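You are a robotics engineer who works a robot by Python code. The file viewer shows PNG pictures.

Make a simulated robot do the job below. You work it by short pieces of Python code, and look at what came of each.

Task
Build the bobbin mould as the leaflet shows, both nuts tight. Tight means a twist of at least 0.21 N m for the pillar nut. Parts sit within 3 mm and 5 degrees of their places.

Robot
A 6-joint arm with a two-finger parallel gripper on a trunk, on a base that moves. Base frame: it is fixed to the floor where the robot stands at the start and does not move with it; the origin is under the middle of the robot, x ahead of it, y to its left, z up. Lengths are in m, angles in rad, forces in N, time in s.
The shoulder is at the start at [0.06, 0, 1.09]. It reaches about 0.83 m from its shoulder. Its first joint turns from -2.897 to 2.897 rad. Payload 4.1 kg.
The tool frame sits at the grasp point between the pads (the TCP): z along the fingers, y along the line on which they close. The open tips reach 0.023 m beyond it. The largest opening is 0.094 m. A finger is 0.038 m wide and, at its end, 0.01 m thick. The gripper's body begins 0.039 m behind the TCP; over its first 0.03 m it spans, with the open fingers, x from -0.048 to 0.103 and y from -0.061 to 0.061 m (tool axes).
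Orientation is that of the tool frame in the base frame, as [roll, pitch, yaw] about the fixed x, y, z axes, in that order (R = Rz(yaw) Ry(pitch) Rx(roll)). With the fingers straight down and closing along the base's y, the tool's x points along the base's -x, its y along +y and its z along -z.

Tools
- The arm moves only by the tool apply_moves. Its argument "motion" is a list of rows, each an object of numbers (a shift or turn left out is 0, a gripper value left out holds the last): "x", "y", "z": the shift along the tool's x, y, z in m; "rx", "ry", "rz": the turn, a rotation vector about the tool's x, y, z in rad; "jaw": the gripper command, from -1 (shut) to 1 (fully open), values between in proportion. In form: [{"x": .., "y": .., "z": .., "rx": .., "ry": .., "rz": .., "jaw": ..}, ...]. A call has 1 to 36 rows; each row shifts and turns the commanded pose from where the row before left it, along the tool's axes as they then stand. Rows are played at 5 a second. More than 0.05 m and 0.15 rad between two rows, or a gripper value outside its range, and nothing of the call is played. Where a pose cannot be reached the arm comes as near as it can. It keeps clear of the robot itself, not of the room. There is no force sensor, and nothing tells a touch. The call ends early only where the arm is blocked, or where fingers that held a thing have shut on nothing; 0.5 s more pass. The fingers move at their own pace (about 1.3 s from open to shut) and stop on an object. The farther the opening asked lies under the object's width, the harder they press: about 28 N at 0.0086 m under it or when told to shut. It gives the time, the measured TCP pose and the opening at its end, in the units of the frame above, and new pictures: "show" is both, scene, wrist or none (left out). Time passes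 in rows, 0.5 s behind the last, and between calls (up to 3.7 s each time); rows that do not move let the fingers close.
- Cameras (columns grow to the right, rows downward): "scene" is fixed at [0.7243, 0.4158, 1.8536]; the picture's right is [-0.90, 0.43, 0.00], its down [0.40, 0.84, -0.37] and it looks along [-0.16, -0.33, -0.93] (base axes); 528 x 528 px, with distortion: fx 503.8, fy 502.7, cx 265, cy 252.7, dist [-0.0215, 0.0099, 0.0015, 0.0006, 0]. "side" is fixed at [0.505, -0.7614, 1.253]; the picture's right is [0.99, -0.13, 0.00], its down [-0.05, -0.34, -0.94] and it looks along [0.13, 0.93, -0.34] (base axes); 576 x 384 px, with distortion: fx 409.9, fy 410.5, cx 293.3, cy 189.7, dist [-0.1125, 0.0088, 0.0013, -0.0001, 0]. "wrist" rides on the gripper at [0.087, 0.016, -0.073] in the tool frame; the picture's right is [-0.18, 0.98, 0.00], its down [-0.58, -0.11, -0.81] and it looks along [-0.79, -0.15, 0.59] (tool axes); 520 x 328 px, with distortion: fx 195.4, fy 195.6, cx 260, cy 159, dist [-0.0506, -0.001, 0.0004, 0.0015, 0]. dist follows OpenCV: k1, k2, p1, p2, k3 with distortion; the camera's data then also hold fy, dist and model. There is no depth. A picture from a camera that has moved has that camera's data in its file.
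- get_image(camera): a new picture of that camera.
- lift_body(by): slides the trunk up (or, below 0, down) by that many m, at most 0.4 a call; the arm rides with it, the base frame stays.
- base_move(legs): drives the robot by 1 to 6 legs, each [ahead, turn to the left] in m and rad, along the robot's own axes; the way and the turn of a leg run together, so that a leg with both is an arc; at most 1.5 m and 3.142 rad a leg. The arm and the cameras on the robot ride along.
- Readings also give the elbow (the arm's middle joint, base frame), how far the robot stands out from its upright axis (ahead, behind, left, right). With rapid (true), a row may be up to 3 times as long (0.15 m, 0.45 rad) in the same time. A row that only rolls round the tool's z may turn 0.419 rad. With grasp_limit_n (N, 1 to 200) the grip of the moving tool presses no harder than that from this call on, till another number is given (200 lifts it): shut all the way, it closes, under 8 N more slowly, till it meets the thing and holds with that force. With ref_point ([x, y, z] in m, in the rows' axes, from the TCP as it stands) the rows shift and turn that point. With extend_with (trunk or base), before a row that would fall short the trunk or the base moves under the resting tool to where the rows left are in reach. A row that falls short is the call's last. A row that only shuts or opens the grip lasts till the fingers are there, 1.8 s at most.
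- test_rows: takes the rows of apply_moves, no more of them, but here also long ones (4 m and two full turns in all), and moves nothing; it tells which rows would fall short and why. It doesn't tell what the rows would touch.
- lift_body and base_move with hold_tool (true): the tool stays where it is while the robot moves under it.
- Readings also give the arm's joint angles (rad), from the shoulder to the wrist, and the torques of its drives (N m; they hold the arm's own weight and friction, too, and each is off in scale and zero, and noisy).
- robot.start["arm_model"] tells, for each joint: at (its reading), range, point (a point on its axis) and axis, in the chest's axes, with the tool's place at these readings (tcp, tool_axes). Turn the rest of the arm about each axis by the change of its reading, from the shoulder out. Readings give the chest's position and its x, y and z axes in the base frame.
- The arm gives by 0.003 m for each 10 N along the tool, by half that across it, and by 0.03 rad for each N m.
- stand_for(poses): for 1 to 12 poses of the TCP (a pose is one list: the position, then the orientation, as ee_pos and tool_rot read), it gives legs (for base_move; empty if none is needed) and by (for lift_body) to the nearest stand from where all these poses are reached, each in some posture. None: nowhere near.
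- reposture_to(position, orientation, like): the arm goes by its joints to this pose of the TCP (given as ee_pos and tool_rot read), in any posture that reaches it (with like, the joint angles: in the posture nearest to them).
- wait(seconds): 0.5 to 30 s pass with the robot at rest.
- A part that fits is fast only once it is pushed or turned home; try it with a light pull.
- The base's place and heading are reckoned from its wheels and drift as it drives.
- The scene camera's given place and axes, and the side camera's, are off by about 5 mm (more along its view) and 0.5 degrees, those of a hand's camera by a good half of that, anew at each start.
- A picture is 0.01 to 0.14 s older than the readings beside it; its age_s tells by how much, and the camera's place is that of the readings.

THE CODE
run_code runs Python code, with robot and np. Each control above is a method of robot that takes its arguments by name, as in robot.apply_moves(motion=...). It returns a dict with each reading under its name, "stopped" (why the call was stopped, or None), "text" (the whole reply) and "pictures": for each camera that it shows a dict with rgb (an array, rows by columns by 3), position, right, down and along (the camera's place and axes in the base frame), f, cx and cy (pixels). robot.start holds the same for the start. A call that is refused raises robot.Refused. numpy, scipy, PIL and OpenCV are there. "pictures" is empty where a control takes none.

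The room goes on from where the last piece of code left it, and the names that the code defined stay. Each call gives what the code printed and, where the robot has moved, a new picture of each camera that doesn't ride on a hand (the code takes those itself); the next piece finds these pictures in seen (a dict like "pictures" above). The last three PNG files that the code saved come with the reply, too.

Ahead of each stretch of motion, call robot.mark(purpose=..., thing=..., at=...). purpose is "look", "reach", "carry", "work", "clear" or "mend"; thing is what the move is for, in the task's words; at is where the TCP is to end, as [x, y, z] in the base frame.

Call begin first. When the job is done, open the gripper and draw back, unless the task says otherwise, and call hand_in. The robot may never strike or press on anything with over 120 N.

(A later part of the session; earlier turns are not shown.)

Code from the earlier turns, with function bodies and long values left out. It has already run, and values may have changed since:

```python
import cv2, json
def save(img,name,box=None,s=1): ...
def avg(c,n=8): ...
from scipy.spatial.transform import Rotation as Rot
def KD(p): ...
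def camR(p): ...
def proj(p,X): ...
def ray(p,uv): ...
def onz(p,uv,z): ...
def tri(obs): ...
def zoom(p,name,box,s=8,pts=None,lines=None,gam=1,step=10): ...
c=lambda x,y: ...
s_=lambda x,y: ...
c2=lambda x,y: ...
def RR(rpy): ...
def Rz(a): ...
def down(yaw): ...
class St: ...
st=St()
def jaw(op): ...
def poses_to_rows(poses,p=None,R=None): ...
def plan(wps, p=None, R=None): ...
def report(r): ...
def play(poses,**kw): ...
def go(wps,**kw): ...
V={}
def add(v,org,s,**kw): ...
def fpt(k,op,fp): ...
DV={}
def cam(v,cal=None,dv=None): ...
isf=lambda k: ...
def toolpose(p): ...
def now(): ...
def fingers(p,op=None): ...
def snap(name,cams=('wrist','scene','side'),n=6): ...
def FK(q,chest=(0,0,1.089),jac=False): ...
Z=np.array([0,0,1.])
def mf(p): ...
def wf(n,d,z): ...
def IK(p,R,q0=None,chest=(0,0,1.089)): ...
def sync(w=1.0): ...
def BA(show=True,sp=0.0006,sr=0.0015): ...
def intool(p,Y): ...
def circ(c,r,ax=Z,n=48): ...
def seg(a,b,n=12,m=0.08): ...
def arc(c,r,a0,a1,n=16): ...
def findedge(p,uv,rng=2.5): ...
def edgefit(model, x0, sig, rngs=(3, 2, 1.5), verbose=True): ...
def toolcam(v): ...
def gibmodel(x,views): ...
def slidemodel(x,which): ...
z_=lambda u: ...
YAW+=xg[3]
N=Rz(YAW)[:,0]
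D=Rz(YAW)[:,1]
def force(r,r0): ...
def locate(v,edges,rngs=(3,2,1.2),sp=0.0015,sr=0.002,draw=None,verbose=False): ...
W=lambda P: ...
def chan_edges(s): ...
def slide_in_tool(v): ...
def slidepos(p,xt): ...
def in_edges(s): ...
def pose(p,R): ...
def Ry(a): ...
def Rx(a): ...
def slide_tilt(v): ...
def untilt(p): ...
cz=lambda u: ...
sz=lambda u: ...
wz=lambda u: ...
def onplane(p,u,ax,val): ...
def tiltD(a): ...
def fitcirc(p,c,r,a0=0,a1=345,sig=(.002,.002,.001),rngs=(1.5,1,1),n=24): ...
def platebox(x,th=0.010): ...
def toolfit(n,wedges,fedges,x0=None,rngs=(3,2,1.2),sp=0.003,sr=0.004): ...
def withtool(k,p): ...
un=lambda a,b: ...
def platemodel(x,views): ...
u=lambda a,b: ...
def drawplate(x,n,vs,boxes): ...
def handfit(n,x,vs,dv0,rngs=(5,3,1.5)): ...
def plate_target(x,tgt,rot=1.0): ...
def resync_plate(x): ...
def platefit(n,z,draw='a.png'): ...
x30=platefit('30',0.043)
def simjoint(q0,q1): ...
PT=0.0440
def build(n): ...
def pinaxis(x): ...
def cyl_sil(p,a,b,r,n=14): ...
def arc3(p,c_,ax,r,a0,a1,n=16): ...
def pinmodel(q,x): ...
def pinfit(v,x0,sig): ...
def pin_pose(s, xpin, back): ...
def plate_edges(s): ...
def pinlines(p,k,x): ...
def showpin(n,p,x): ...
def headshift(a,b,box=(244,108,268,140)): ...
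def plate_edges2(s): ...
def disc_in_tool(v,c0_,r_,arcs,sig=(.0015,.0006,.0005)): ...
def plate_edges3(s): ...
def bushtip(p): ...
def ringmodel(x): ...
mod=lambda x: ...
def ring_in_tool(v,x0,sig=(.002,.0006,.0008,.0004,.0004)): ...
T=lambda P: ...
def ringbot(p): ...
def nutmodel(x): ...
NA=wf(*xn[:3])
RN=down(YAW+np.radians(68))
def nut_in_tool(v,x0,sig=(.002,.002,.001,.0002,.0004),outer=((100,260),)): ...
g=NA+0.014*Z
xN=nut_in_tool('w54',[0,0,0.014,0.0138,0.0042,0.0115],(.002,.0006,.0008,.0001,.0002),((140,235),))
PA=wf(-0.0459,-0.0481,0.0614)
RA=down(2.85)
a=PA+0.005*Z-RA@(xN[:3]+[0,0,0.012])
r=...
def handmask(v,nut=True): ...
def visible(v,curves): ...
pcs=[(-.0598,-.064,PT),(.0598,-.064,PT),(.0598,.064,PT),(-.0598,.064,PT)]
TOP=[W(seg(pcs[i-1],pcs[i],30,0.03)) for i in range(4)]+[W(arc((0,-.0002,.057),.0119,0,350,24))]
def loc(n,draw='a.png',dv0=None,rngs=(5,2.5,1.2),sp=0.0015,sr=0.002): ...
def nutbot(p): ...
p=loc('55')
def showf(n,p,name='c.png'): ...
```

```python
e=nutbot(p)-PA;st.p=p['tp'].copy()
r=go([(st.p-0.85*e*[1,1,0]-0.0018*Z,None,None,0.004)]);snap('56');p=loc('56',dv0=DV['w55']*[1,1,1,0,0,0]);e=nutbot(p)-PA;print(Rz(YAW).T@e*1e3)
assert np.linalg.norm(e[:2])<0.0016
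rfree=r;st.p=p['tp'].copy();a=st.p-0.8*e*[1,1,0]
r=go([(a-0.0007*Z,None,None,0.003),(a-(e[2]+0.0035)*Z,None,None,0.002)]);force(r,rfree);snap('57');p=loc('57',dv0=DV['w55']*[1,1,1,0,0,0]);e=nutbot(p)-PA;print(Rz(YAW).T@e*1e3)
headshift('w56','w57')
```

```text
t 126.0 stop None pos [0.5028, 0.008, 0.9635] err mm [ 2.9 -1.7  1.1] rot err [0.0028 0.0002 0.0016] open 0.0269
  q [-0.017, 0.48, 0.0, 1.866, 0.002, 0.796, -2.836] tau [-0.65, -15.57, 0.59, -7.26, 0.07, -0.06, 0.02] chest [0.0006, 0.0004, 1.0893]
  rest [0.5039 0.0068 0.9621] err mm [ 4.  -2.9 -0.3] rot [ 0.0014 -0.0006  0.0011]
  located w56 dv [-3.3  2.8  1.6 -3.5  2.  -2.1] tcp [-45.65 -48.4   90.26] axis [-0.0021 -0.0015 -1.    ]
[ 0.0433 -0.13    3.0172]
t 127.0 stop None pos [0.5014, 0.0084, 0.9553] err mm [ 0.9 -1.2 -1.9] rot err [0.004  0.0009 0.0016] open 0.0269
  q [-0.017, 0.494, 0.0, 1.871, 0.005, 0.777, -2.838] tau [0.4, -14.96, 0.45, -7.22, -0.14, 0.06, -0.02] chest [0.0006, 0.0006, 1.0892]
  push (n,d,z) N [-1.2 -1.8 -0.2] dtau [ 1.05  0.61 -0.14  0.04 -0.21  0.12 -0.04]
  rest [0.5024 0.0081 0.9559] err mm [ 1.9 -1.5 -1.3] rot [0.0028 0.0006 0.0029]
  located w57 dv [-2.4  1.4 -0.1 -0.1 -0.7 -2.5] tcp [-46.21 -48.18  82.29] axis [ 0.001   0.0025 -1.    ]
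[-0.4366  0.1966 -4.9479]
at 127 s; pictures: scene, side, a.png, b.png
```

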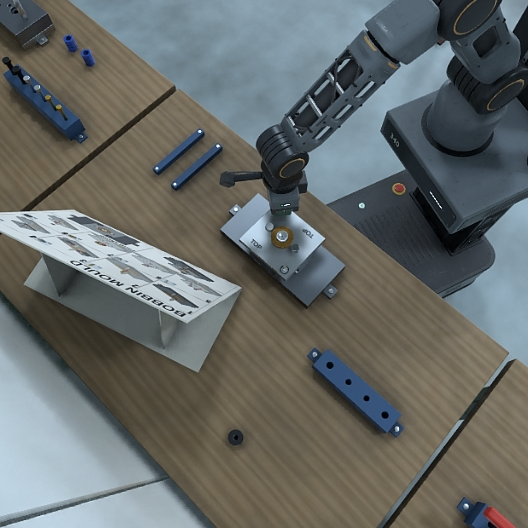

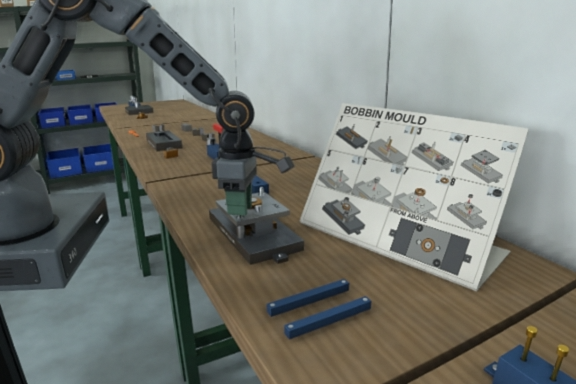

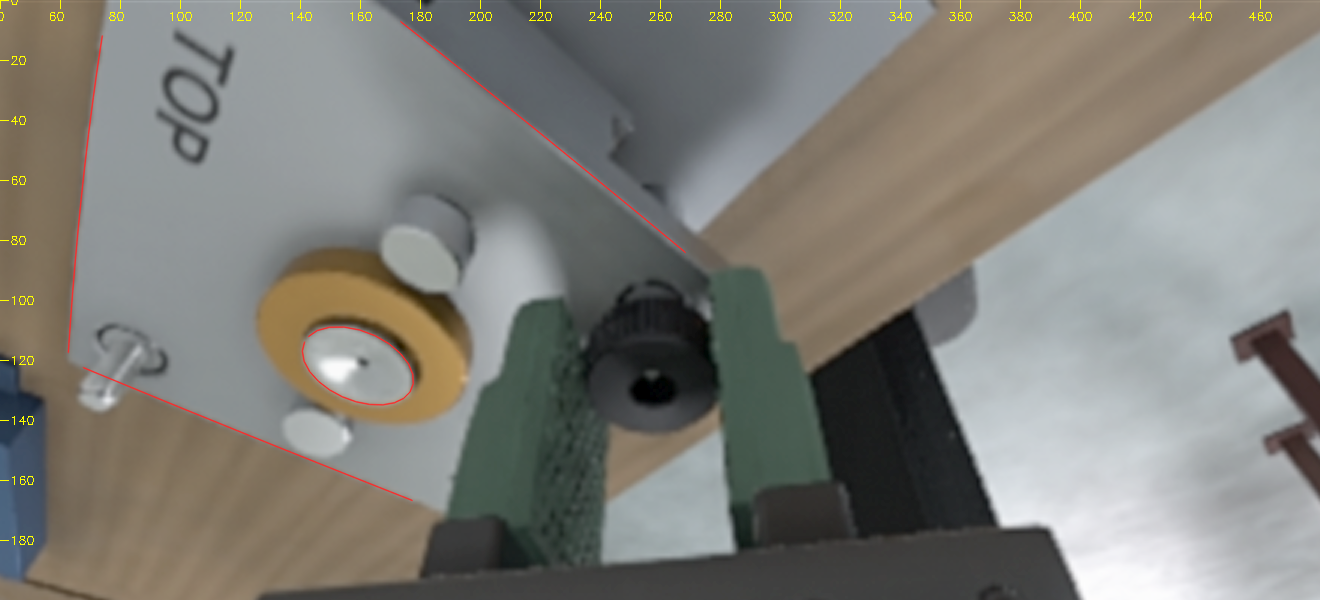

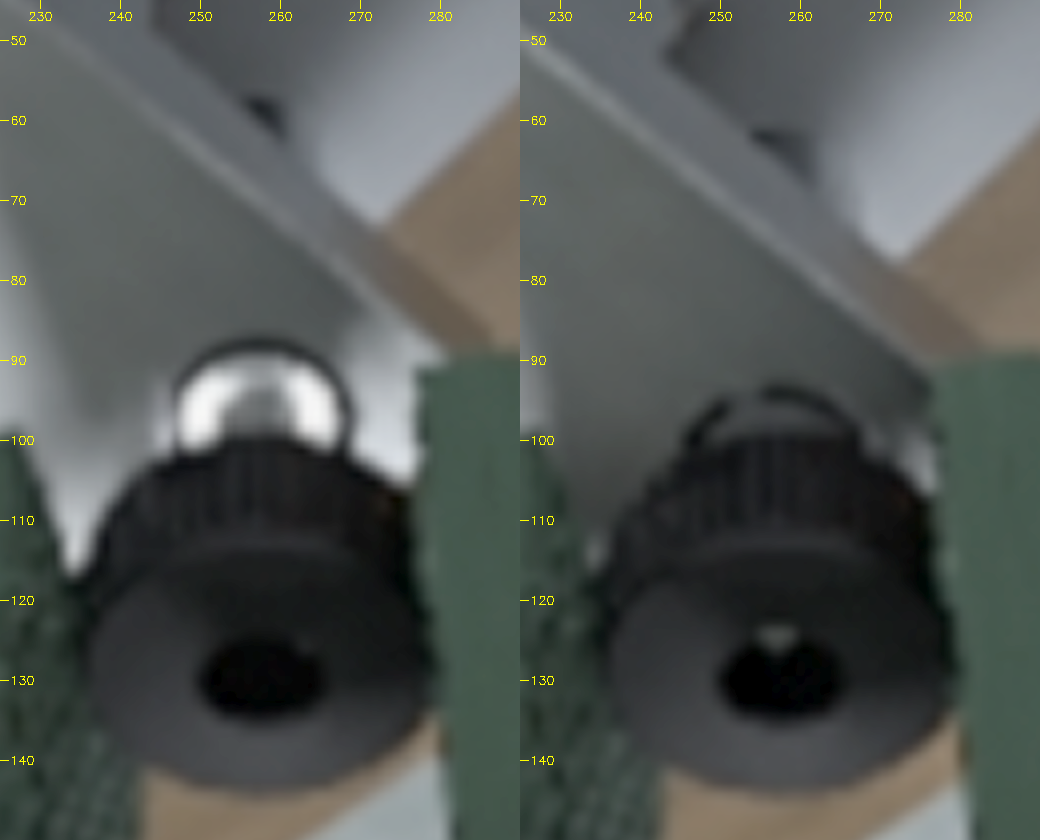

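```python
st.p[2]=p['tp'][2]+0.0005
robot.mark(purpose='work',thing='first pillar nut',at=list(wf(-0.0459,-0.0481,PT+0.026)))
r=go([(st.p-0.005*Z+0.0002*N,None,None,0.0025)]);force(r,rfree);snap('58');p=loc('58',dv0=DV['w57']*[1,1,1,0,0,0]);e=nutbot(p)-PA;print(Rz(YAW).T@e*1e3,'cmd z',mf(st.p)[2])
headshift('w57','w58')
```

```text
t 128.0 stop None pos [0.5018, 0.0081, 0.9504] err mm [ 1.1 -1.6 -0.8] rot err [0.0028 0.0002 0.0016] open 0.0269
  q [-0.017, 0.504, 0.0, 1.873, 0.003, 0.766, -2.838] tau [1.04, -14.85, 0.32, -6.36, -0.14, 0.25, -0.05] chest [0.0004, 0.0006, 1.0893]
  push (n,d,z) N [-2.6 -2.2 -0.9] dtau [ 1.69  0.72 -0.27  0.9  -0.21  0.31 -0.07]
  rest [0.5021 0.009  0.951 ] err mm [ 1.4 -0.8 -0.3] rot [0.0035 0.0006 0.0034]
  located w58 dv [-2.   0.9  0.6 -2.7  2.4 -2.3] tcp [-46.01 -47.96  78.11] axis [-0.0024  0.0018 -1.    ]
[-0.3272  0.401  -9.1354] cmd z 0.07779336276813875
at 128 s; pictures: scene, side, a.png, b.png
```

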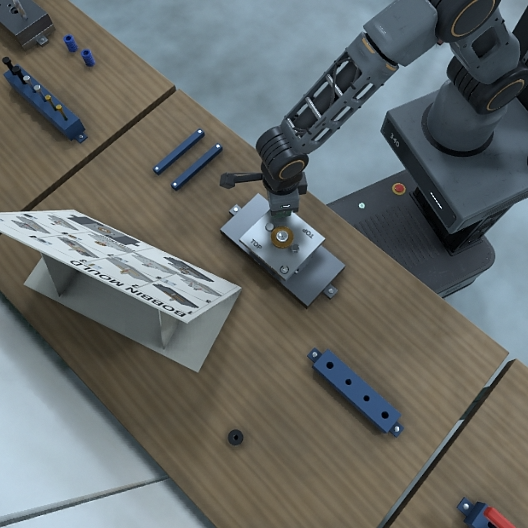

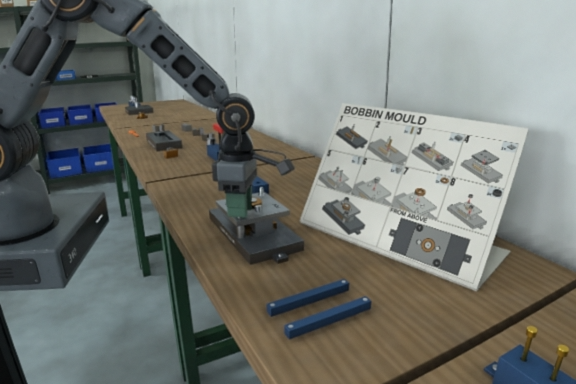

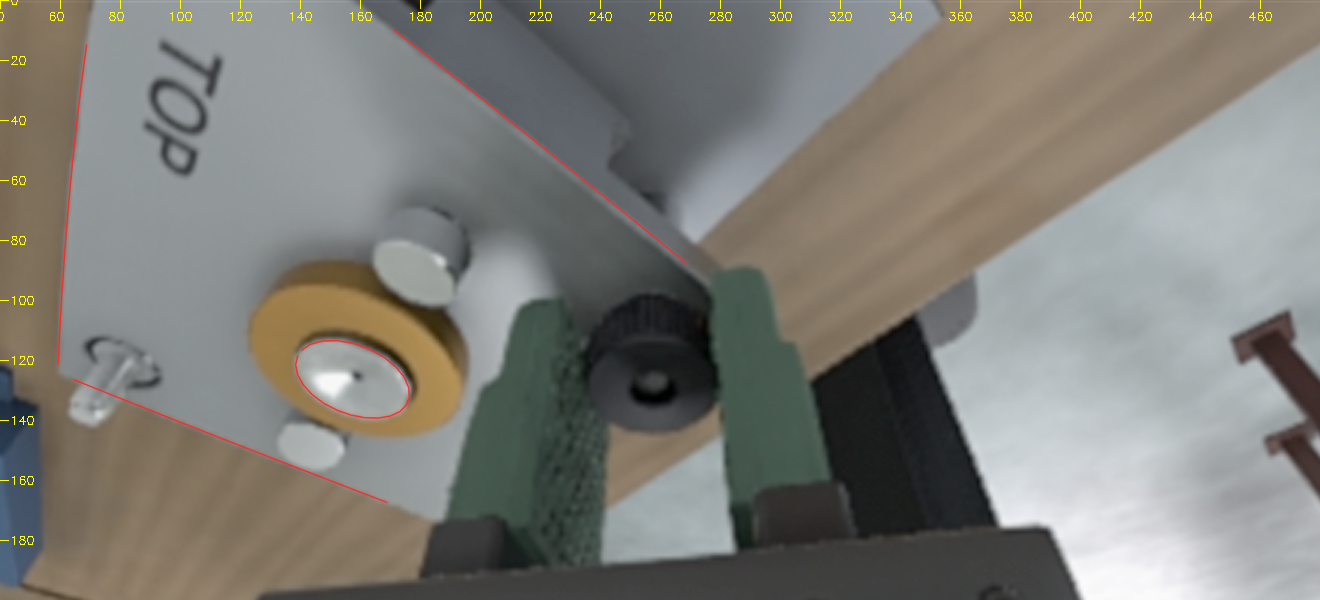

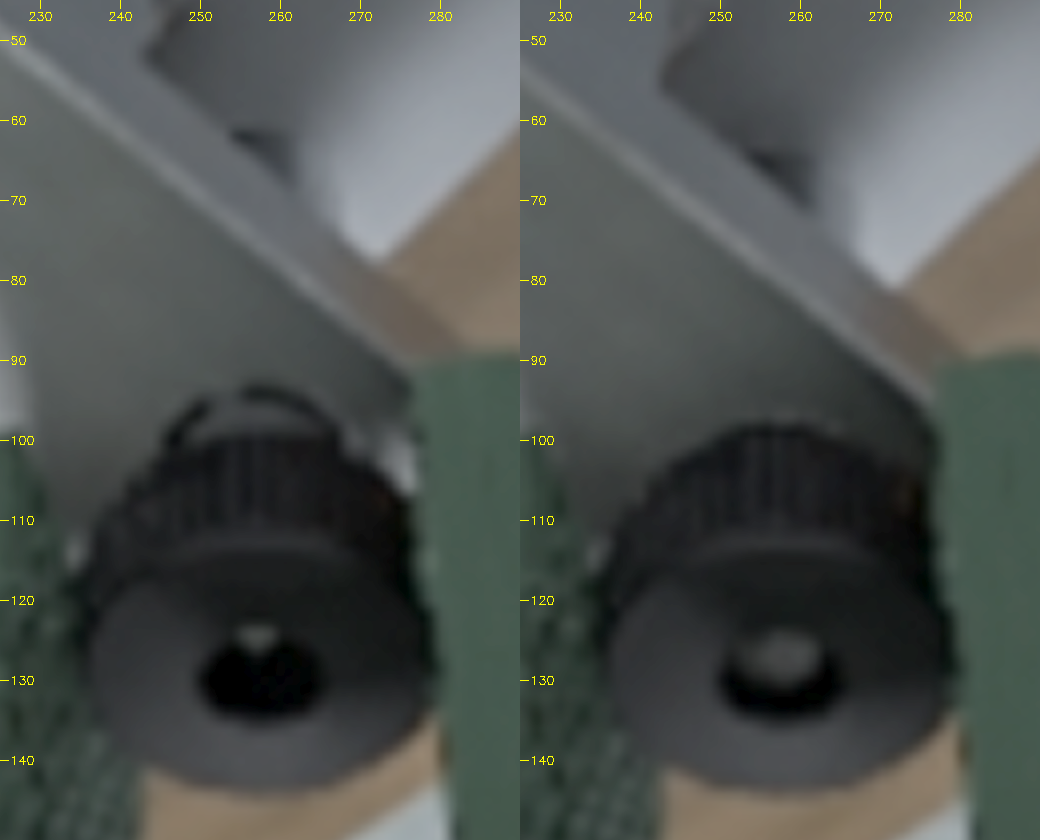

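```python
r=go([(st.p-0.0058*Z+0.0002*N+0.0003*D,None,None,0.003)]);force(r,rfree);snap('59');p=loc('59',dv0=DV['w57']*[1,1,1,0,0,0]);e=nutbot(p)-PA;print(Rz(YAW).T@e*1e3,'cmd z',mf(st.p)[2])
headshift('w58','w59')
```

```text
t 128.6 stop None pos [0.5006, 0.0089, 0.948] err mm [-0.2 -1.2  2.6] rot err [0.0028 0.0002 0.0016] open 0.0269
  q [-0.019, 0.511, 0.0, 1.873, 0.003, 0.757, -2.834] tau [0.76, -12.32, 0.34, -4.86, -0.34, -0.16, 0.01] chest [-0.0, 0.0006, 1.0894]
  push (n,d,z) N [-0.8 -3.2 -8.8] dtau [ 1.41  3.25 -0.25  2.4  -0.41 -0.1  -0.01]
  rest [0.5011 0.0082 0.9479] err mm [ 0.3 -1.9  2.5] rot [ 0.0011 -0.0018  0.0018]
  located w59 dv [-1.5  2.3  0.4  0.9 -0.5 -5.6] tcp [-46.26 -47.13  74.9 ] axis [ 0.0028  0.001  -1.    ]
[ -0.4383   1.2102 -12.3369] cmd z 0.07199336276813872
at 129 s; pictures: scene, side, a.png, b.png
```

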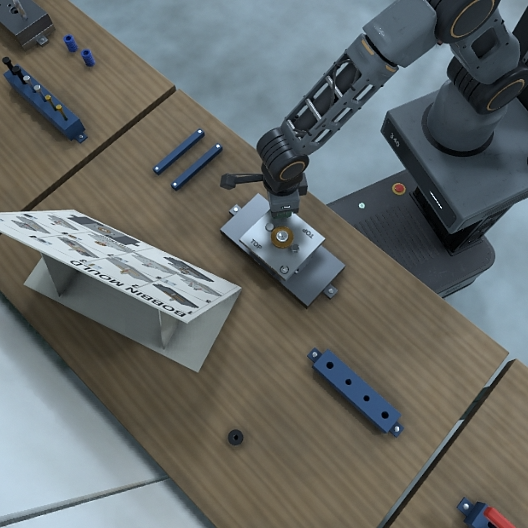

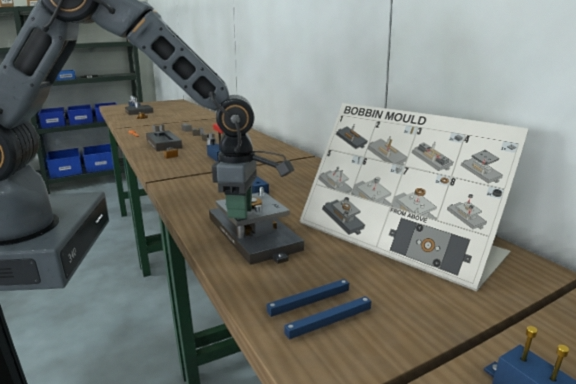

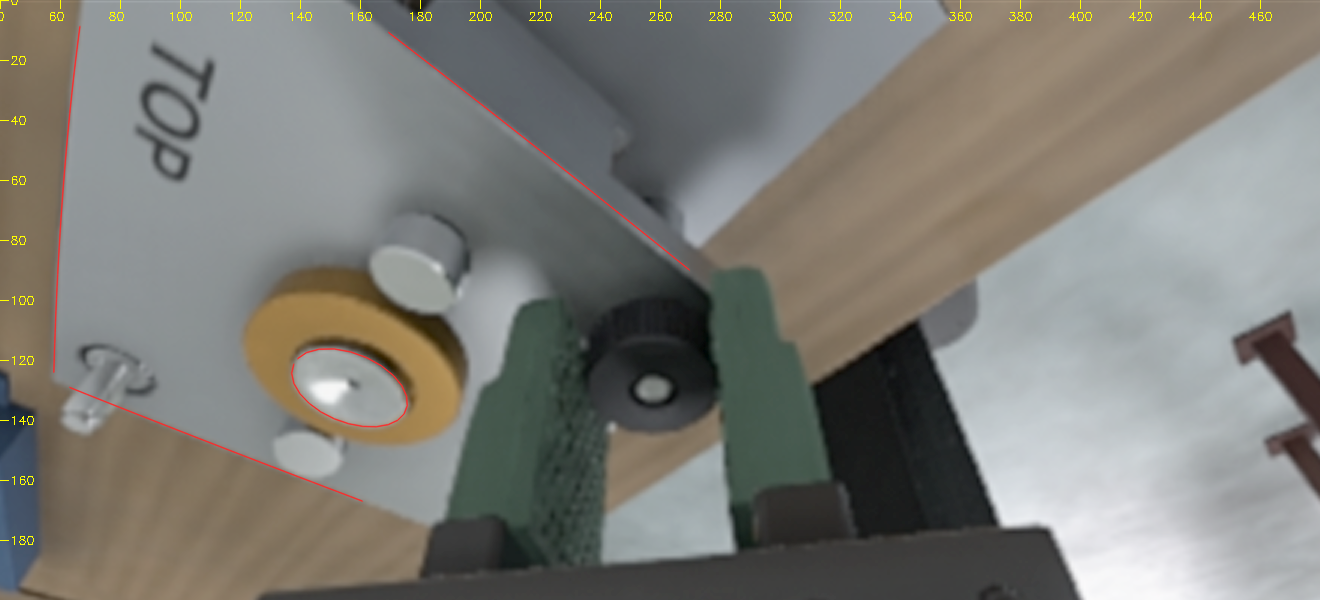

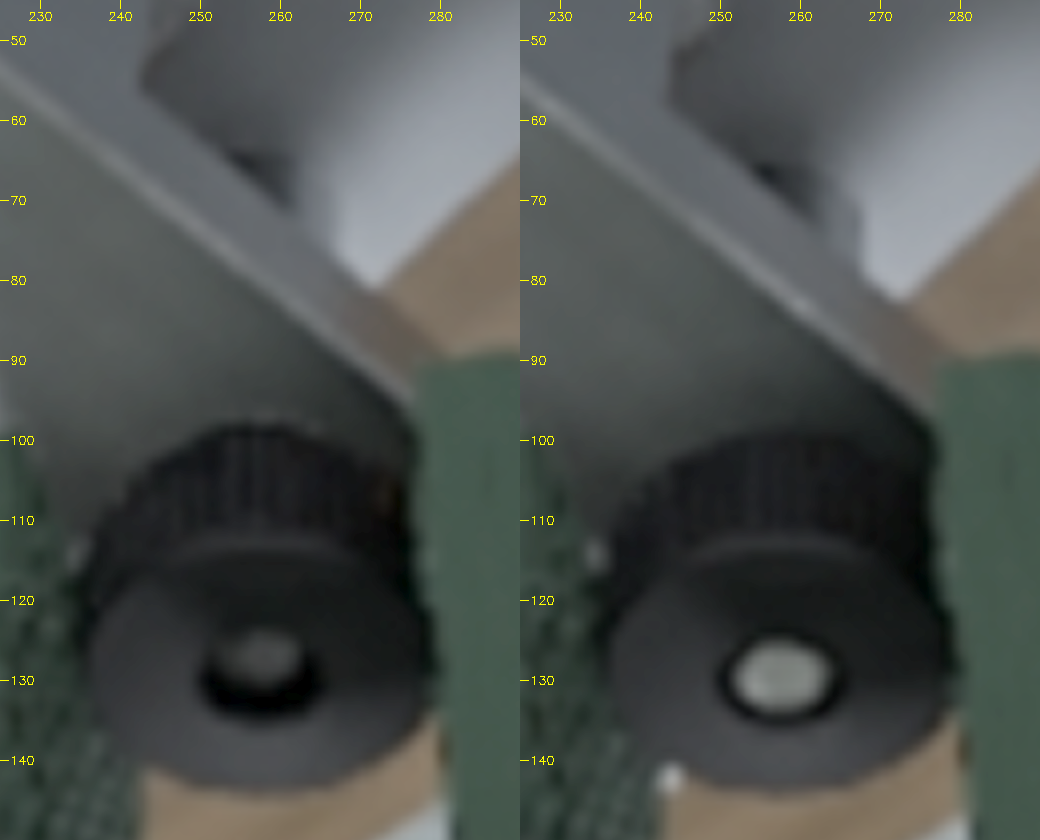

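```python
def roll(a,step=0.41,**kw):
    n=int(np.ceil(abs(a)/step));return [(st.p.copy(),st.R@Rz(a*i/n),None) for i in range(1,n+1)]
r=play(roll(2.8,0.4));force(r,rfree);snap('60');p=loc('60');print(Rz(YAW).T@(nutbot(p)-PA)*1e3);headshift('w59','w60')
```

```text
t 130.5 stop None pos [0.5011, 0.009, 0.947] err mm [ 0.3 -1.1  1.6] rot err [0.0005 0.002  0.0016] open 0.0269
  q [-0.021, 0.513, 0.0, 1.871, 0.0, 0.759, -0.033] tau [-0.14, -13.4, 0.31, -7.31, -0.14, -0.62, 0.06] chest [0.0007, -0.0005, 1.0896]
  push (n,d,z) N [ 2.6 -2.4 -5.3] dtau [ 0.51  2.17 -0.28 -0.05 -0.21 -0.56  0.04]
  rest [0.5011 0.0102 0.9483] err mm [0.3 0.1 2.8] rot [-0.0006 -0.0007  0.0027]
  located w60 dv [ 0.1 -0.1 -0.1 -3.7  6.3  3.1] tcp [-44.94 -48.07  74.71] axis [-0.0067 -0.002  -1.    ]
[  1.0031  -0.1705 -12.5324]
at 130 s; pictures: scene, side, a.png, b.png
```

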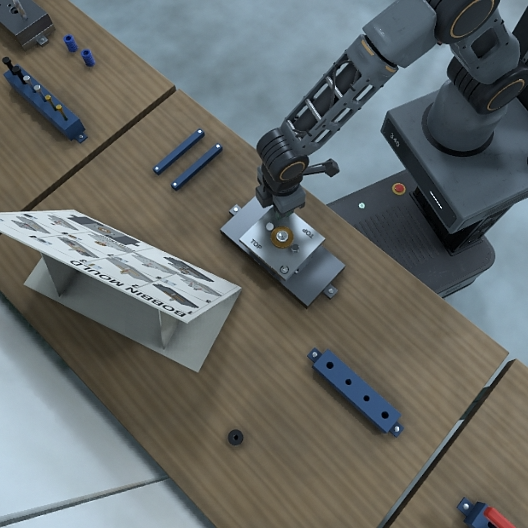

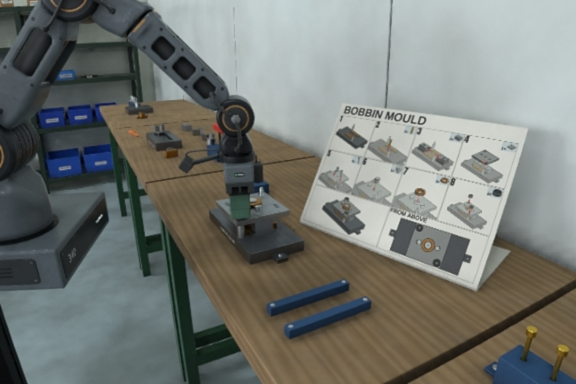

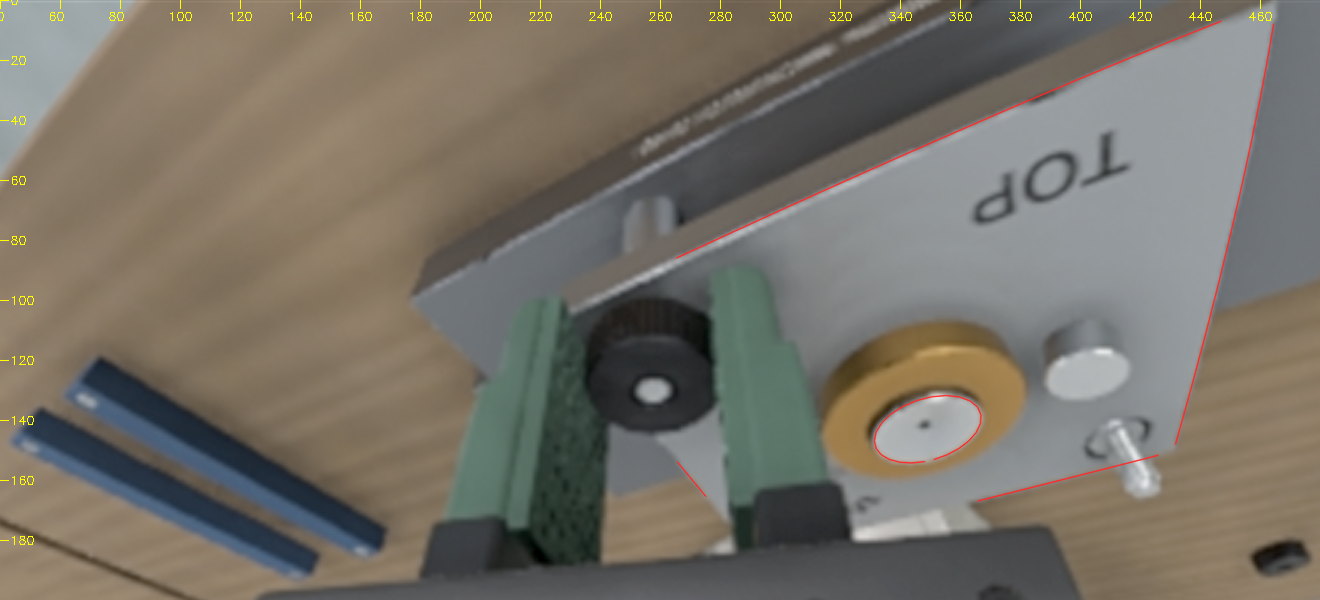

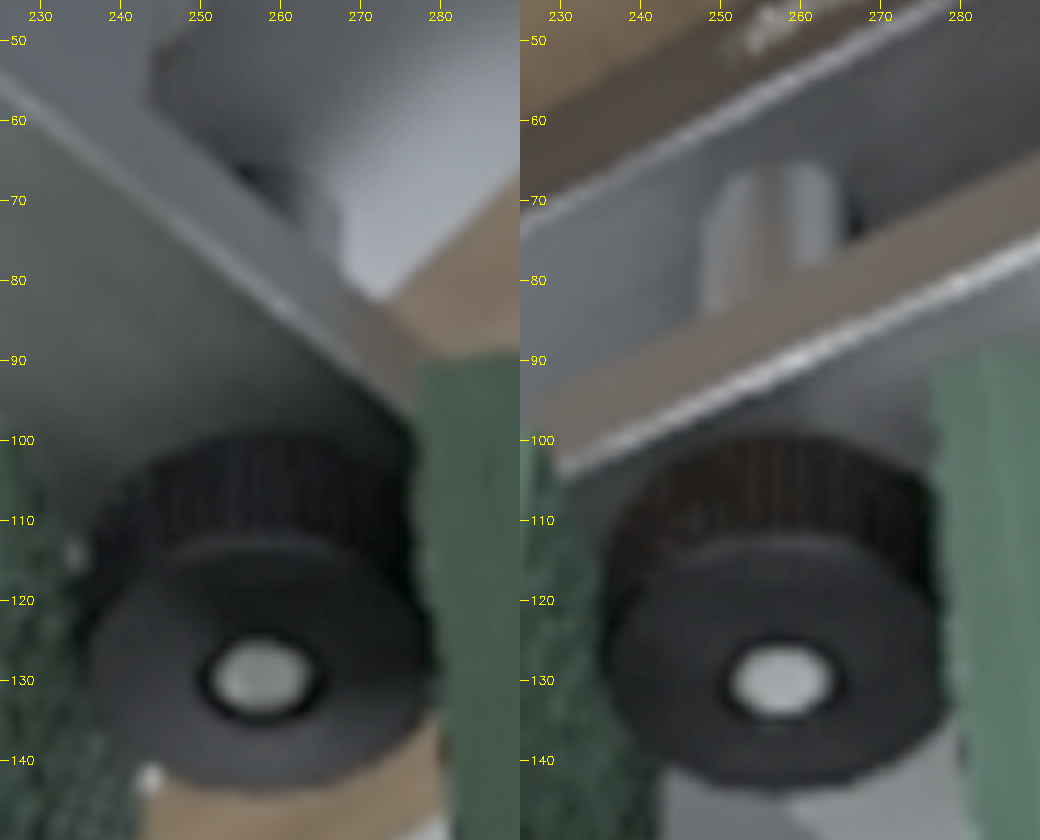

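```python
def stud(n):
    q=toolcam('w'+n);g_=q['rgb'].astype(float).mean(2)[118:143,247:269];b=np.percentile(g_,20);w=np.clip((g_-b)/(g_.max()-b)-0.4,0,0.25)
    yy,xx=np.mgrid[118:143,247:269];u=np.array([(w*xx).sum(),(w*yy).sum()])/w.sum();print('  stud px',u.round(2),'z in tool',round(onplane(q,u,0,0)[2]*1e3,2))
stud('59');stud('60')
r=play(roll(2.9,0.415));force(r,rfree);snap('61');stud('61')
st.p=st.p+0.001*Z
r=play([(st.p,st.R,0.035),(st.p,st.R,None),(st.p,st.R,None)]+roll(-5.75,0.415));force(r,rfree);snap('62');stud('62');p=loc('62',dv0=DV['w57']*[1,1,1,0,0,0])
x_=nut_in_tool('w62',[0,0,0.0135,0.0138,0.0042,0.012],(.002,.002,.001,.0001,.0002),((120,245),))
```

```text
stud px [257.48 129.64] z in tool 13.78
  stud px [257.68 130.06] z in tool 13.4
t 132.3 stop None pos [0.5014, 0.0106, 0.9472] err mm [0.6 0.5 1.8] rot err [0.0012 0.0014 0.0054] open 0.0269
  q [-0.021, 0.513, 0.0, 1.871, 0.002, 0.757, 2.862] tau [0.19, -13.36, 0.16, -7.71, -0.1, -0.58, 0.05] chest [0.0007, -0.0005, 1.0897]
  push (n,d,z) N [ 2.5 -2.7 -4.5] dtau [ 0.84  2.21 -0.43 -0.45 -0.17 -0.52  0.03]
  rest [0.5034 0.0098 0.9474] err mm [ 2.6 -0.3  1.9] rot [0.0038 0.001  0.0057]
  stud px [257.78 130.9 ] z in tool 12.68
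t 136.5 stop None pos [0.5028, 0.0092, 0.9451] err mm [ 2.  -0.9 -1.3] rot err [0.0015 0.0037 0.0046] open 0.0347
  q [-0.017, 0.52, 0.0, 1.868, 0.002, 0.756, -2.887] tau [0.39, -14.64, 0.13, -7.58, 0.08, 0.05, 0.0] chest [0.0012, -0.0006, 1.0897]
  push (n,d,z) N [-0.6 -1.2  0. ] dtau [ 1.04  0.93 -0.46 -0.32  0.01  0.11 -0.02]
  rest [0.5032 0.0083 0.944 ] err mm [ 2.4 -1.7 -2.5] rot [0.0025 0.0024 0.003 ]
  stud px [256.11 135.75] z in tool 8.85
  located w62 dv [-2.4  1.2  1.  -1.4 -0.5 -4.1] tcp [-45.44 -48.48  71.54] axis [-0.0014  0.0017 -1.    ]
fit [-0.0057 -0.0014  0.0144  0.0135  0.0034  0.0203] 
 sd [0.0015 0.0003 0.0014 0.0002 0.0001 0.0006] rms px 0.7453956731365207
at 137 s; pictures: scene, side, a.png, b.png
```

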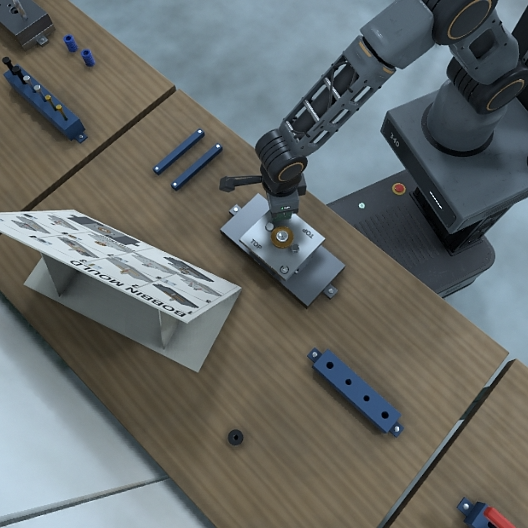

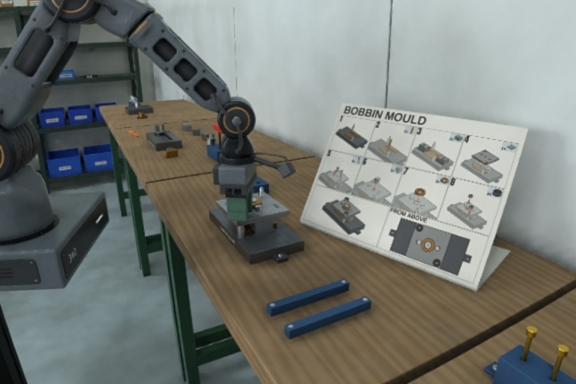

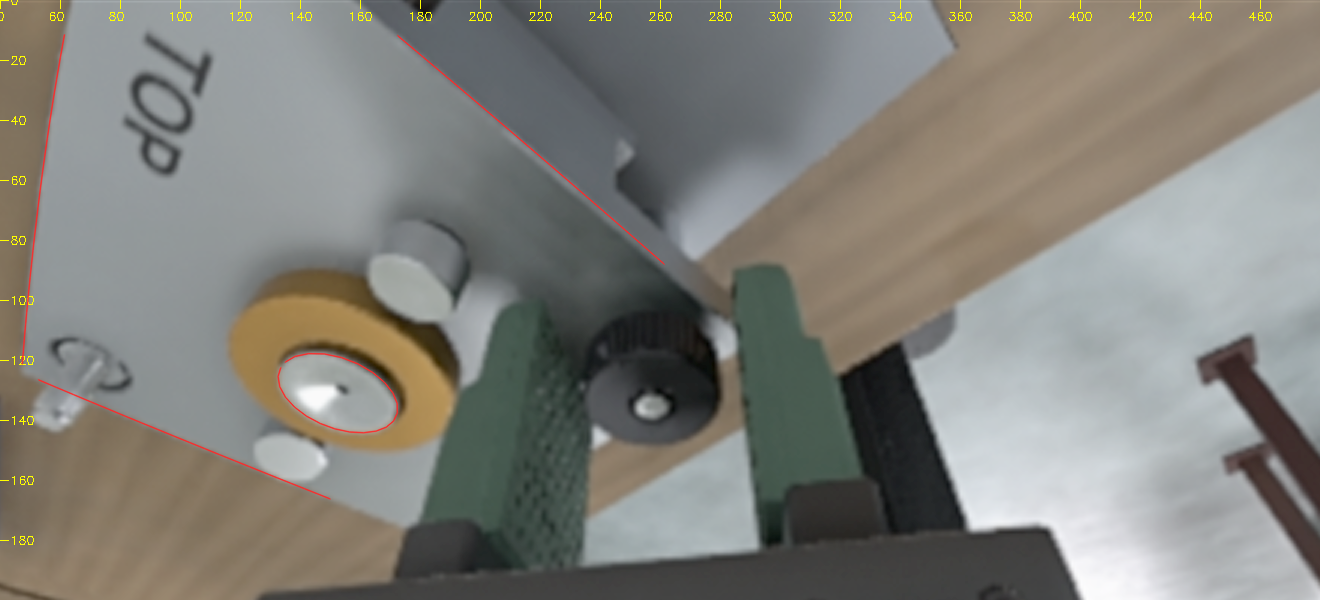

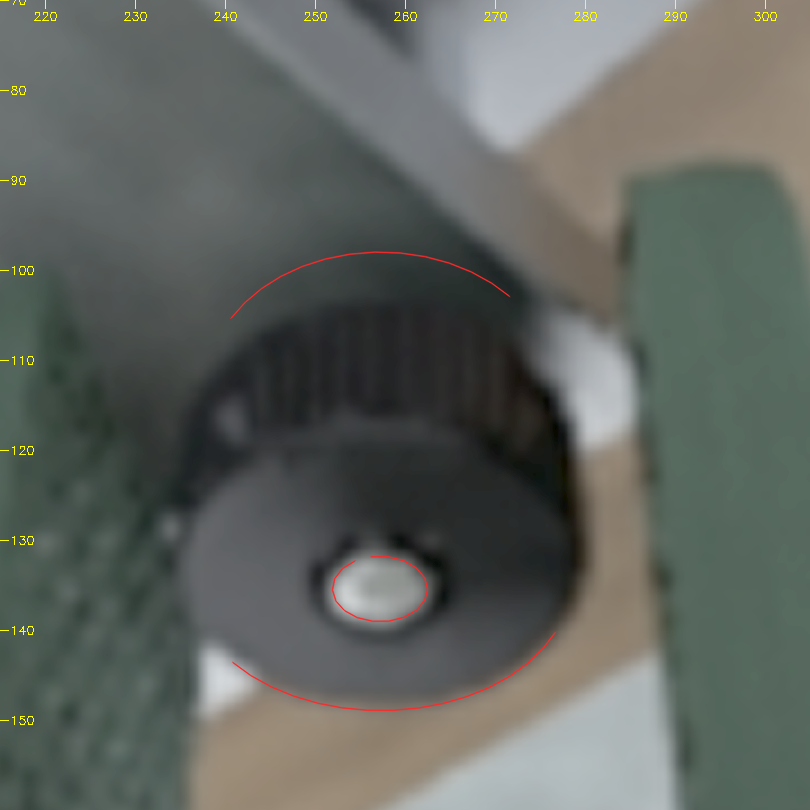

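```python
def qsnap(n): snap(n,('wrist',),3)
def stud(n):
    q=toolcam('w'+n);g_=q['rgb'].astype(float).mean(2)[122:146,247:269];b=np.percentile(g_,20);w=np.clip((g_-b)/(g_.max()-b)-0.5,0,0.25)
    yy,xx=np.mgrid[122:146,247:269];u=np.array([(w*xx).sum(),(w*yy).sum()])/w.sum();print('  stud px',u.round(2),'z in tool',round(onplane(q,u,0,0)[2]*1e3,2))
def back(a): return [(st.p,st.R,0.035),(st.p,st.R,None)]+roll(-a,0.415)
a=st.p-0.0006*st.R[:,1]
play([(a,st.R,None),(a,st.R,0.0)]);qsnap('63');stud('63');ims=['w63']
for k in range(2):
    r=play(([] if k==0 else [(st.p,st.R,0.0)])+roll(5.75,0.415));force(r,rfree);qsnap('64%d'%k);stud('64%d'%k);ims.append('w64%d'%k)
    if r['joint torques'][6]>0.25 or r['stopped']: break
    r=play(back(5.75))
save(np.hstack([zoom(V[k],None,(228,85,288,155),7,gam=.6) for k in ims]),'b.png')
```

```text
t 137.4 stop None pos [0.5028, 0.009, 0.9454] err mm [ 1.9 -1.6 -1. ] rot err [0.0023 0.0025 0.0006] open 0.0268
  q [-0.019, 0.522, 0.0, 1.866, 0.002, 0.757, -2.883] tau [-0.51, -15.66, 0.59, -7.29, 0.16, 0.0, 0.02] chest [0.0012, -0.0007, 1.0897]
  rest [0.5035 0.0092 0.9452] err mm [ 2.6 -1.5 -1.3] rot [0.0026 0.0032 0.0012]
  stud px [257.61 136.29] z in tool 8.26
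t 140.7 stop None pos [0.5037, 0.0101, 0.9444] err mm [ 2.8 -0.5 -2. ] rot err [ 0.0039 -0.004  -0.0006] open 0.0268
  q [-0.021, 0.52, 0.0, 1.873, 0.005, 0.745, 2.869] tau [-0.25, -16.95, 0.49, -8.39, -0.21, 0.52, -0.02] chest [0.0011, -0.0001, 1.0909]
  push (n,d,z) N [-3.1 -0.5  6.7] dtau [ 0.4  -1.38 -0.1  -1.13 -0.28  0.58 -0.04]
  rest [0.5039 0.0087 0.9441] err mm [ 3.  -1.9 -2.4] rot [ 0.0039 -0.0033 -0.0021]
  stud px [258.22 136.8 ] z in tool 7.79
t 144.5 stop None pos [0.5023, 0.0101, 0.9451] err mm [ 1.4 -0.5 -1.3] rot err [0.004  0.0011 0.0056] open 0.0346
  q [-0.019, 0.518, 0.0, 1.869, 0.005, 0.756, -2.89] tau [-0.42, -14.9, 0.52, -7.67, 0.08, 0.04, 0.02] chest [0.0006, -0.0005, 1.091]
t 148.4 stop None pos [0.5027, 0.0091, 0.945] err mm [ 1.8 -1.5 -1.4] rot err [ 0.0031 -0.0012 -0.0026] open 0.027
  q [-0.019, 0.518, 0.0, 1.873, 0.005, 0.747, 2.869] tau [-0.19, -16.53, 0.41, -9.38, 0.06, -0.43, -0.04] chest [-0.0004, 0.0005, 1.0911]
  push (n,d,z) N [ 2.1 -1.5  3.1] dtau [ 0.46 -0.96 -0.18 -2.12 -0.01 -0.37 -0.06]
  rest [0.5035 0.0096 0.9445] err mm [ 2.6 -1.1 -2. ] rot [ 0.0038 -0.0033 -0.0024]
  stud px [257.23 132.77] z in tool 11.18
t 152.5 stop None pos [0.5026, 0.0102, 0.9449] err mm [ 1.7 -0.4 -1.5] rot err [ 0.0052 -0.0023  0.0016] open 0.0348
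  q [-0.019, 0.518, 0.0, 1.871, 0.007, 0.75, -2.885] tau [-0.2, -15.84, 0.28, -6.79, 0.1, -0.04, -0.04] chest [-0.0003, 0.0004, 1.0912]
at 152 s; pictures: scene, side, b.png
```

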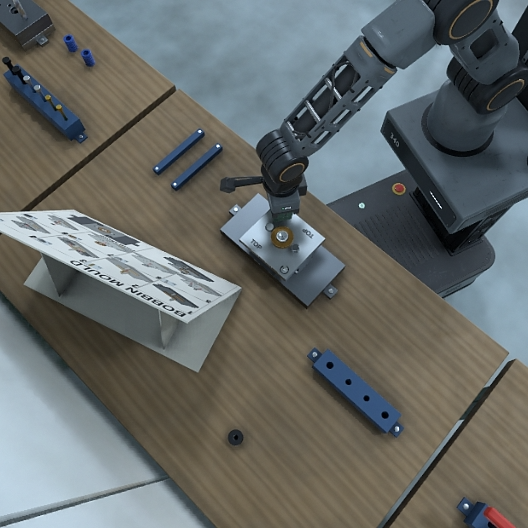

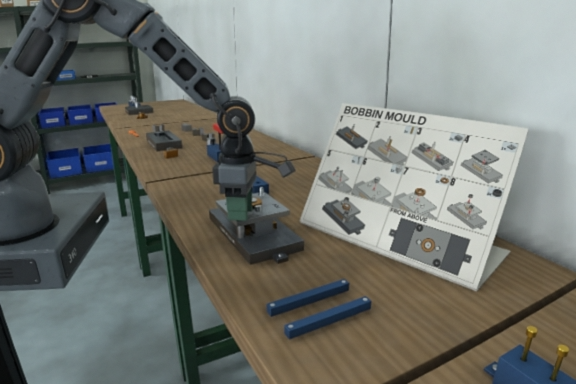

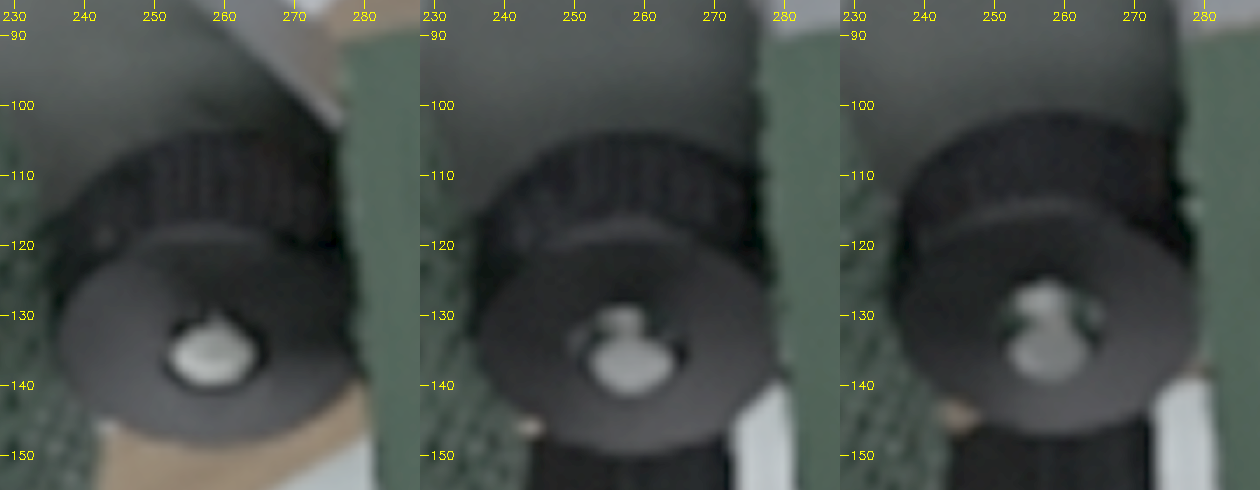

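```python
def turn_until(parts,first):
    for i,a in enumerate(parts):
        r=play(([(st.p,st.R,0.0)] if (i==0 and first) else [])+roll(a,0.415))
        if abs(r['joint torques'][6])>0.2 or r['stopped']: return r,True
    return r,False
r,hit=turn_until([3.3,2.45],True);qsnap('65')
if not hit:
    play(back(4.1));r,hit=turn_until([1.6,0.8,0.8,0.8],True)
print(r['text']);snap('66')
save(np.hstack([zoom(V[k],None,(228,85,288,155),8,gam=.6) for k in ('w65','w66')]),'b.png')
```

```text
t 155.1 stop None pos [0.5008, 0.0089, 0.9449] err mm [-0.1 -1.7 -1.5] rot err [0.0006 0.003  0.0004] open 0.0267
  q [-0.021, 0.518, 0.0, 1.873, 0.002, 0.754, 0.421] tau [0.98, -16.03, 0.35, -9.37, -0.08, -0.8, 0.07] chest [-0.0008, 0.0006, 1.0912]
t 156.7 stop None pos [0.5022, 0.0095, 0.9435] err mm [ 1.3 -1.1 -2.9] rot err [ 0.0006 -0.004  -0.0006] open 0.0267
  q [-0.021, 0.517, 0.0, 1.876, 0.003, 0.744, 2.868] tau [0.9, -16.14, 0.36, -7.98, -0.1, 0.16, 0.01] chest [-0.0, 0.0006, 1.0911]
  rest [0.5035 0.008  0.9441] err mm [ 2.5 -2.6 -2.3] rot [ 0.0009 -0.0033  0.0014]
t 160.0 stop None pos [0.5013, 0.0093, 0.9443] err mm [ 0.4 -1.3 -2.1] rot err [0.0075 0.0003 0.0006] open 0.0348
  q [-0.019, 0.518, 0.0, 1.871, 0.007, 0.752, -1.237] tau [-0.47, -15.54, 0.48, -7.79, 0.05, 0.17, 0.04] chest [-0.0003, 0.0004, 1.0912]
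t 161.9 stop None pos [0.5027, 0.0101, 0.9445] err mm [ 1.8 -0.5 -1.9] rot err [ 0.003  -0.0022  0.0074] open 0.0266
  q [-0.019, 0.517, 0.0, 1.876, 0.003, 0.745, 0.361] tau [0.29, -16.08, 0.27, -9.55, -0.01, -0.36, 0.01] chest [-0.0004, 0.0005, 1.0911]
t 162.8 stop None pos [0.5025, 0.0099, 0.9444] err mm [ 1.6 -0.7 -2. ] rot err [ 0.0001 -0.005   0.0044] open 0.0266
  q [-0.021, 0.518, 0.0, 1.874, 0.0, 0.745, 1.168] tau [-0.51, -15.36, 0.38, -9.41, 0.31, -0.52, 0.09] chest [-0.0007, 0.0003, 1.0912]
t 163.6 stop None pos [0.5022, 0.01, 0.9442] err mm [ 1.3 -0.6 -2.2] rot err [-0.0015 -0.0011  0.0024] open 0.0265
  q [-0.023, 0.518, 0.0, 1.874, -0.005, 0.747, 1.974] tau [-0.68, -16.55, 0.33, -9.98, 0.23, -0.58, 0.11] chest [-0.0006, 0.0002, 1.0911]
t 164.4 stop None pos [0.5029, 0.0105, 0.9442] err mm [ 2.  -0.1 -2.2] rot err [0.0011 0.0015 0.0024] open 0.0266
  q [-0.021, 0.52, 0.0, 1.871, 0.003, 0.752, 2.763] tau [0.5, -17.0, 0.38, -9.19, 0.22, -0.48, 0.16] chest [-0.0004, 0.0005, 1.0911]
t: 164.4
ee_pos: [0.5029, 0.0105, 0.9442]
tool_rot: [-3.14, 0.001, 0.394]
opening: 0.0266
joint angles: [-0.021, 0.52, 0.0, 1.871, 0.003, 0.752, 2.763]
joint torques: [0.5, -17.0, 0.38, -9.19, 0.22, -0.48, 0.16]
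elbow: [0.2457, 0.005, 1.3406]
joints allow a turn about the tool's z of: [0.175, -5.76]
trunk travel left (down, up): [-0.52, 0.07]
robot x, y, heading: [0.0001, 0.0019, -0.004]
stands out: [0.617, 0.255, 0.277, 0.268]
chest position: [-0.0004, 0.0005, 1.0911]
chest axes: [[1.0, 0.0002, 0.0001], [-0.0002, 1.0, -0.0002], [-0.0001, 0.0002, 1.0]]
  rest [0.5023 0.0082 0.9445] err mm [ 1.4 -2.5 -1.9] rot [0.0013 0.003  0.0041]
at 164 s; pictures: scene, side, b.png
```

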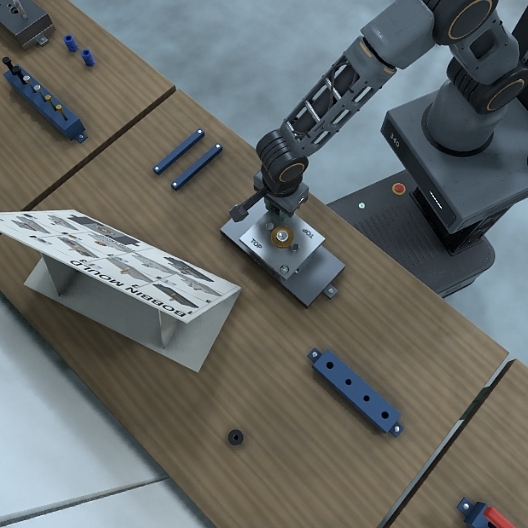

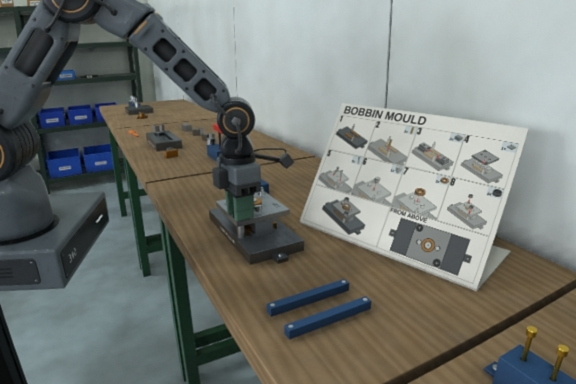

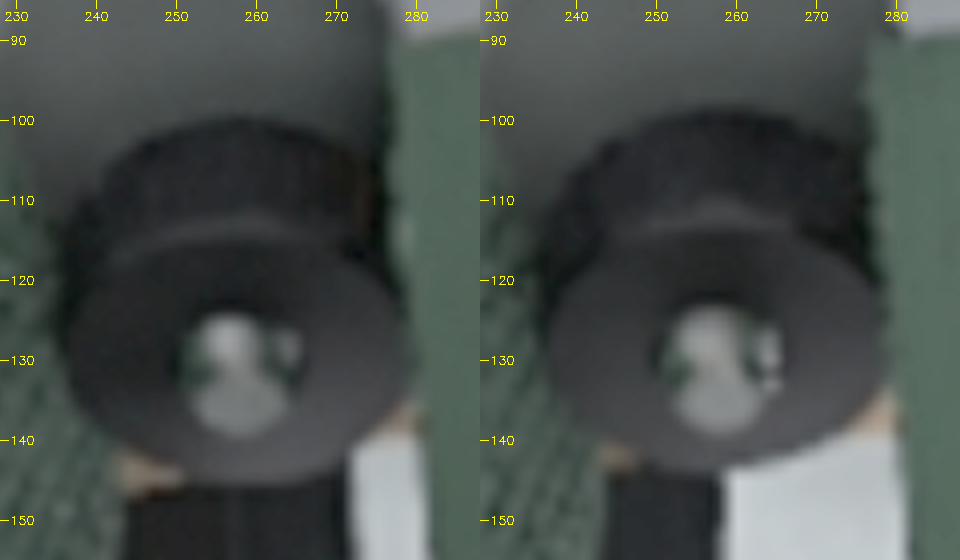

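```python
play(back(4.1))
def tighten(parts,goal=0.36):
    log=[]
    for i,a in enumerate(parts):
        r=play(([(st.p,st.R,0.0)] if i==0 else [])+roll(a,0.3));log.append(r['joint torques'][6]);qsnap('t%d'%i)
        if log[-1]>goal or r['stopped']: break
    print(log);save(np.hstack([zoom(V['wt%d'%k],None,(228,85,288,155),5,gam=.5) for k in range(len(log))]),'b.png');return r
r=tighten([0.8,0.6,0.6])
```

```text
t 167.7 stop None pos [0.5026, 0.0087, 0.9455] err mm [ 1.7 -1.9 -0.9] rot err [0.0064 0.0012 0.0076] open 0.0347
  q [-0.017, 0.52, 0.0, 1.868, 0.007, 0.756, -1.346] tau [-0.31, -15.65, 0.14, -7.32, 0.04, 0.19, 0.0] chest [-0.0003, 0.0004, 1.0912]
t 169.4 stop None pos [0.5028, 0.0094, 0.9449] err mm [ 1.9 -1.2 -1.5] rot err [ 0.0024 -0.0009  0.0036] open 0.0268
  q [-0.019, 0.517, 0.0, 1.874, 0.003, 0.752, -0.534] tau [0.39, -16.78, 0.12, -9.38, 0.13, -0.54, 0.19] chest [-0.0003, 0.0004, 1.0911]
  rest [0.502  0.0095 0.944 ] err mm [ 1.1 -1.1 -2.5] rot [0.0005 0.0005 0.0025]
t 170.3 stop None pos [0.5043, 0.0082, 0.9443] err mm [ 3.4 -2.4 -2.1] rot err [ 0.0005 -0.003   0.0054] open 0.0267
  q [-0.021, 0.518, 0.0, 1.869, 0.0, 0.75, 0.066] tau [-0.44, -15.12, 0.16, -6.03, 0.56, 0.38, 0.19] chest [-0.0001, 0.0002, 1.0912]
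  rest [0.5038 0.0099 0.9459] err mm [ 2.9 -0.8 -0.6] rot [-0.0017 -0.0027  0.0049]
t 171.1 stop None pos [0.5034, 0.009, 0.9447] err mm [ 2.5 -1.6 -1.7] rot err [-0.0007  0.0018  0.0064] open 0.0271
  q [-0.019, 0.52, 0.0, 1.869, 0.0, 0.756, 0.663] tau [-0.55, -15.53, 0.7, -6.35, 0.31, 0.24, 0.17] chest [-0.0002, 0.0003, 1.0912]
  rest [0.5033 0.0084 0.9454] err mm [ 2.3 -2.3 -1.1] rot [-0.0006  0.0047  0.0049]
[0.19, 0.19, 0.17]
at 171 s; pictures: scene, side, b.png
```

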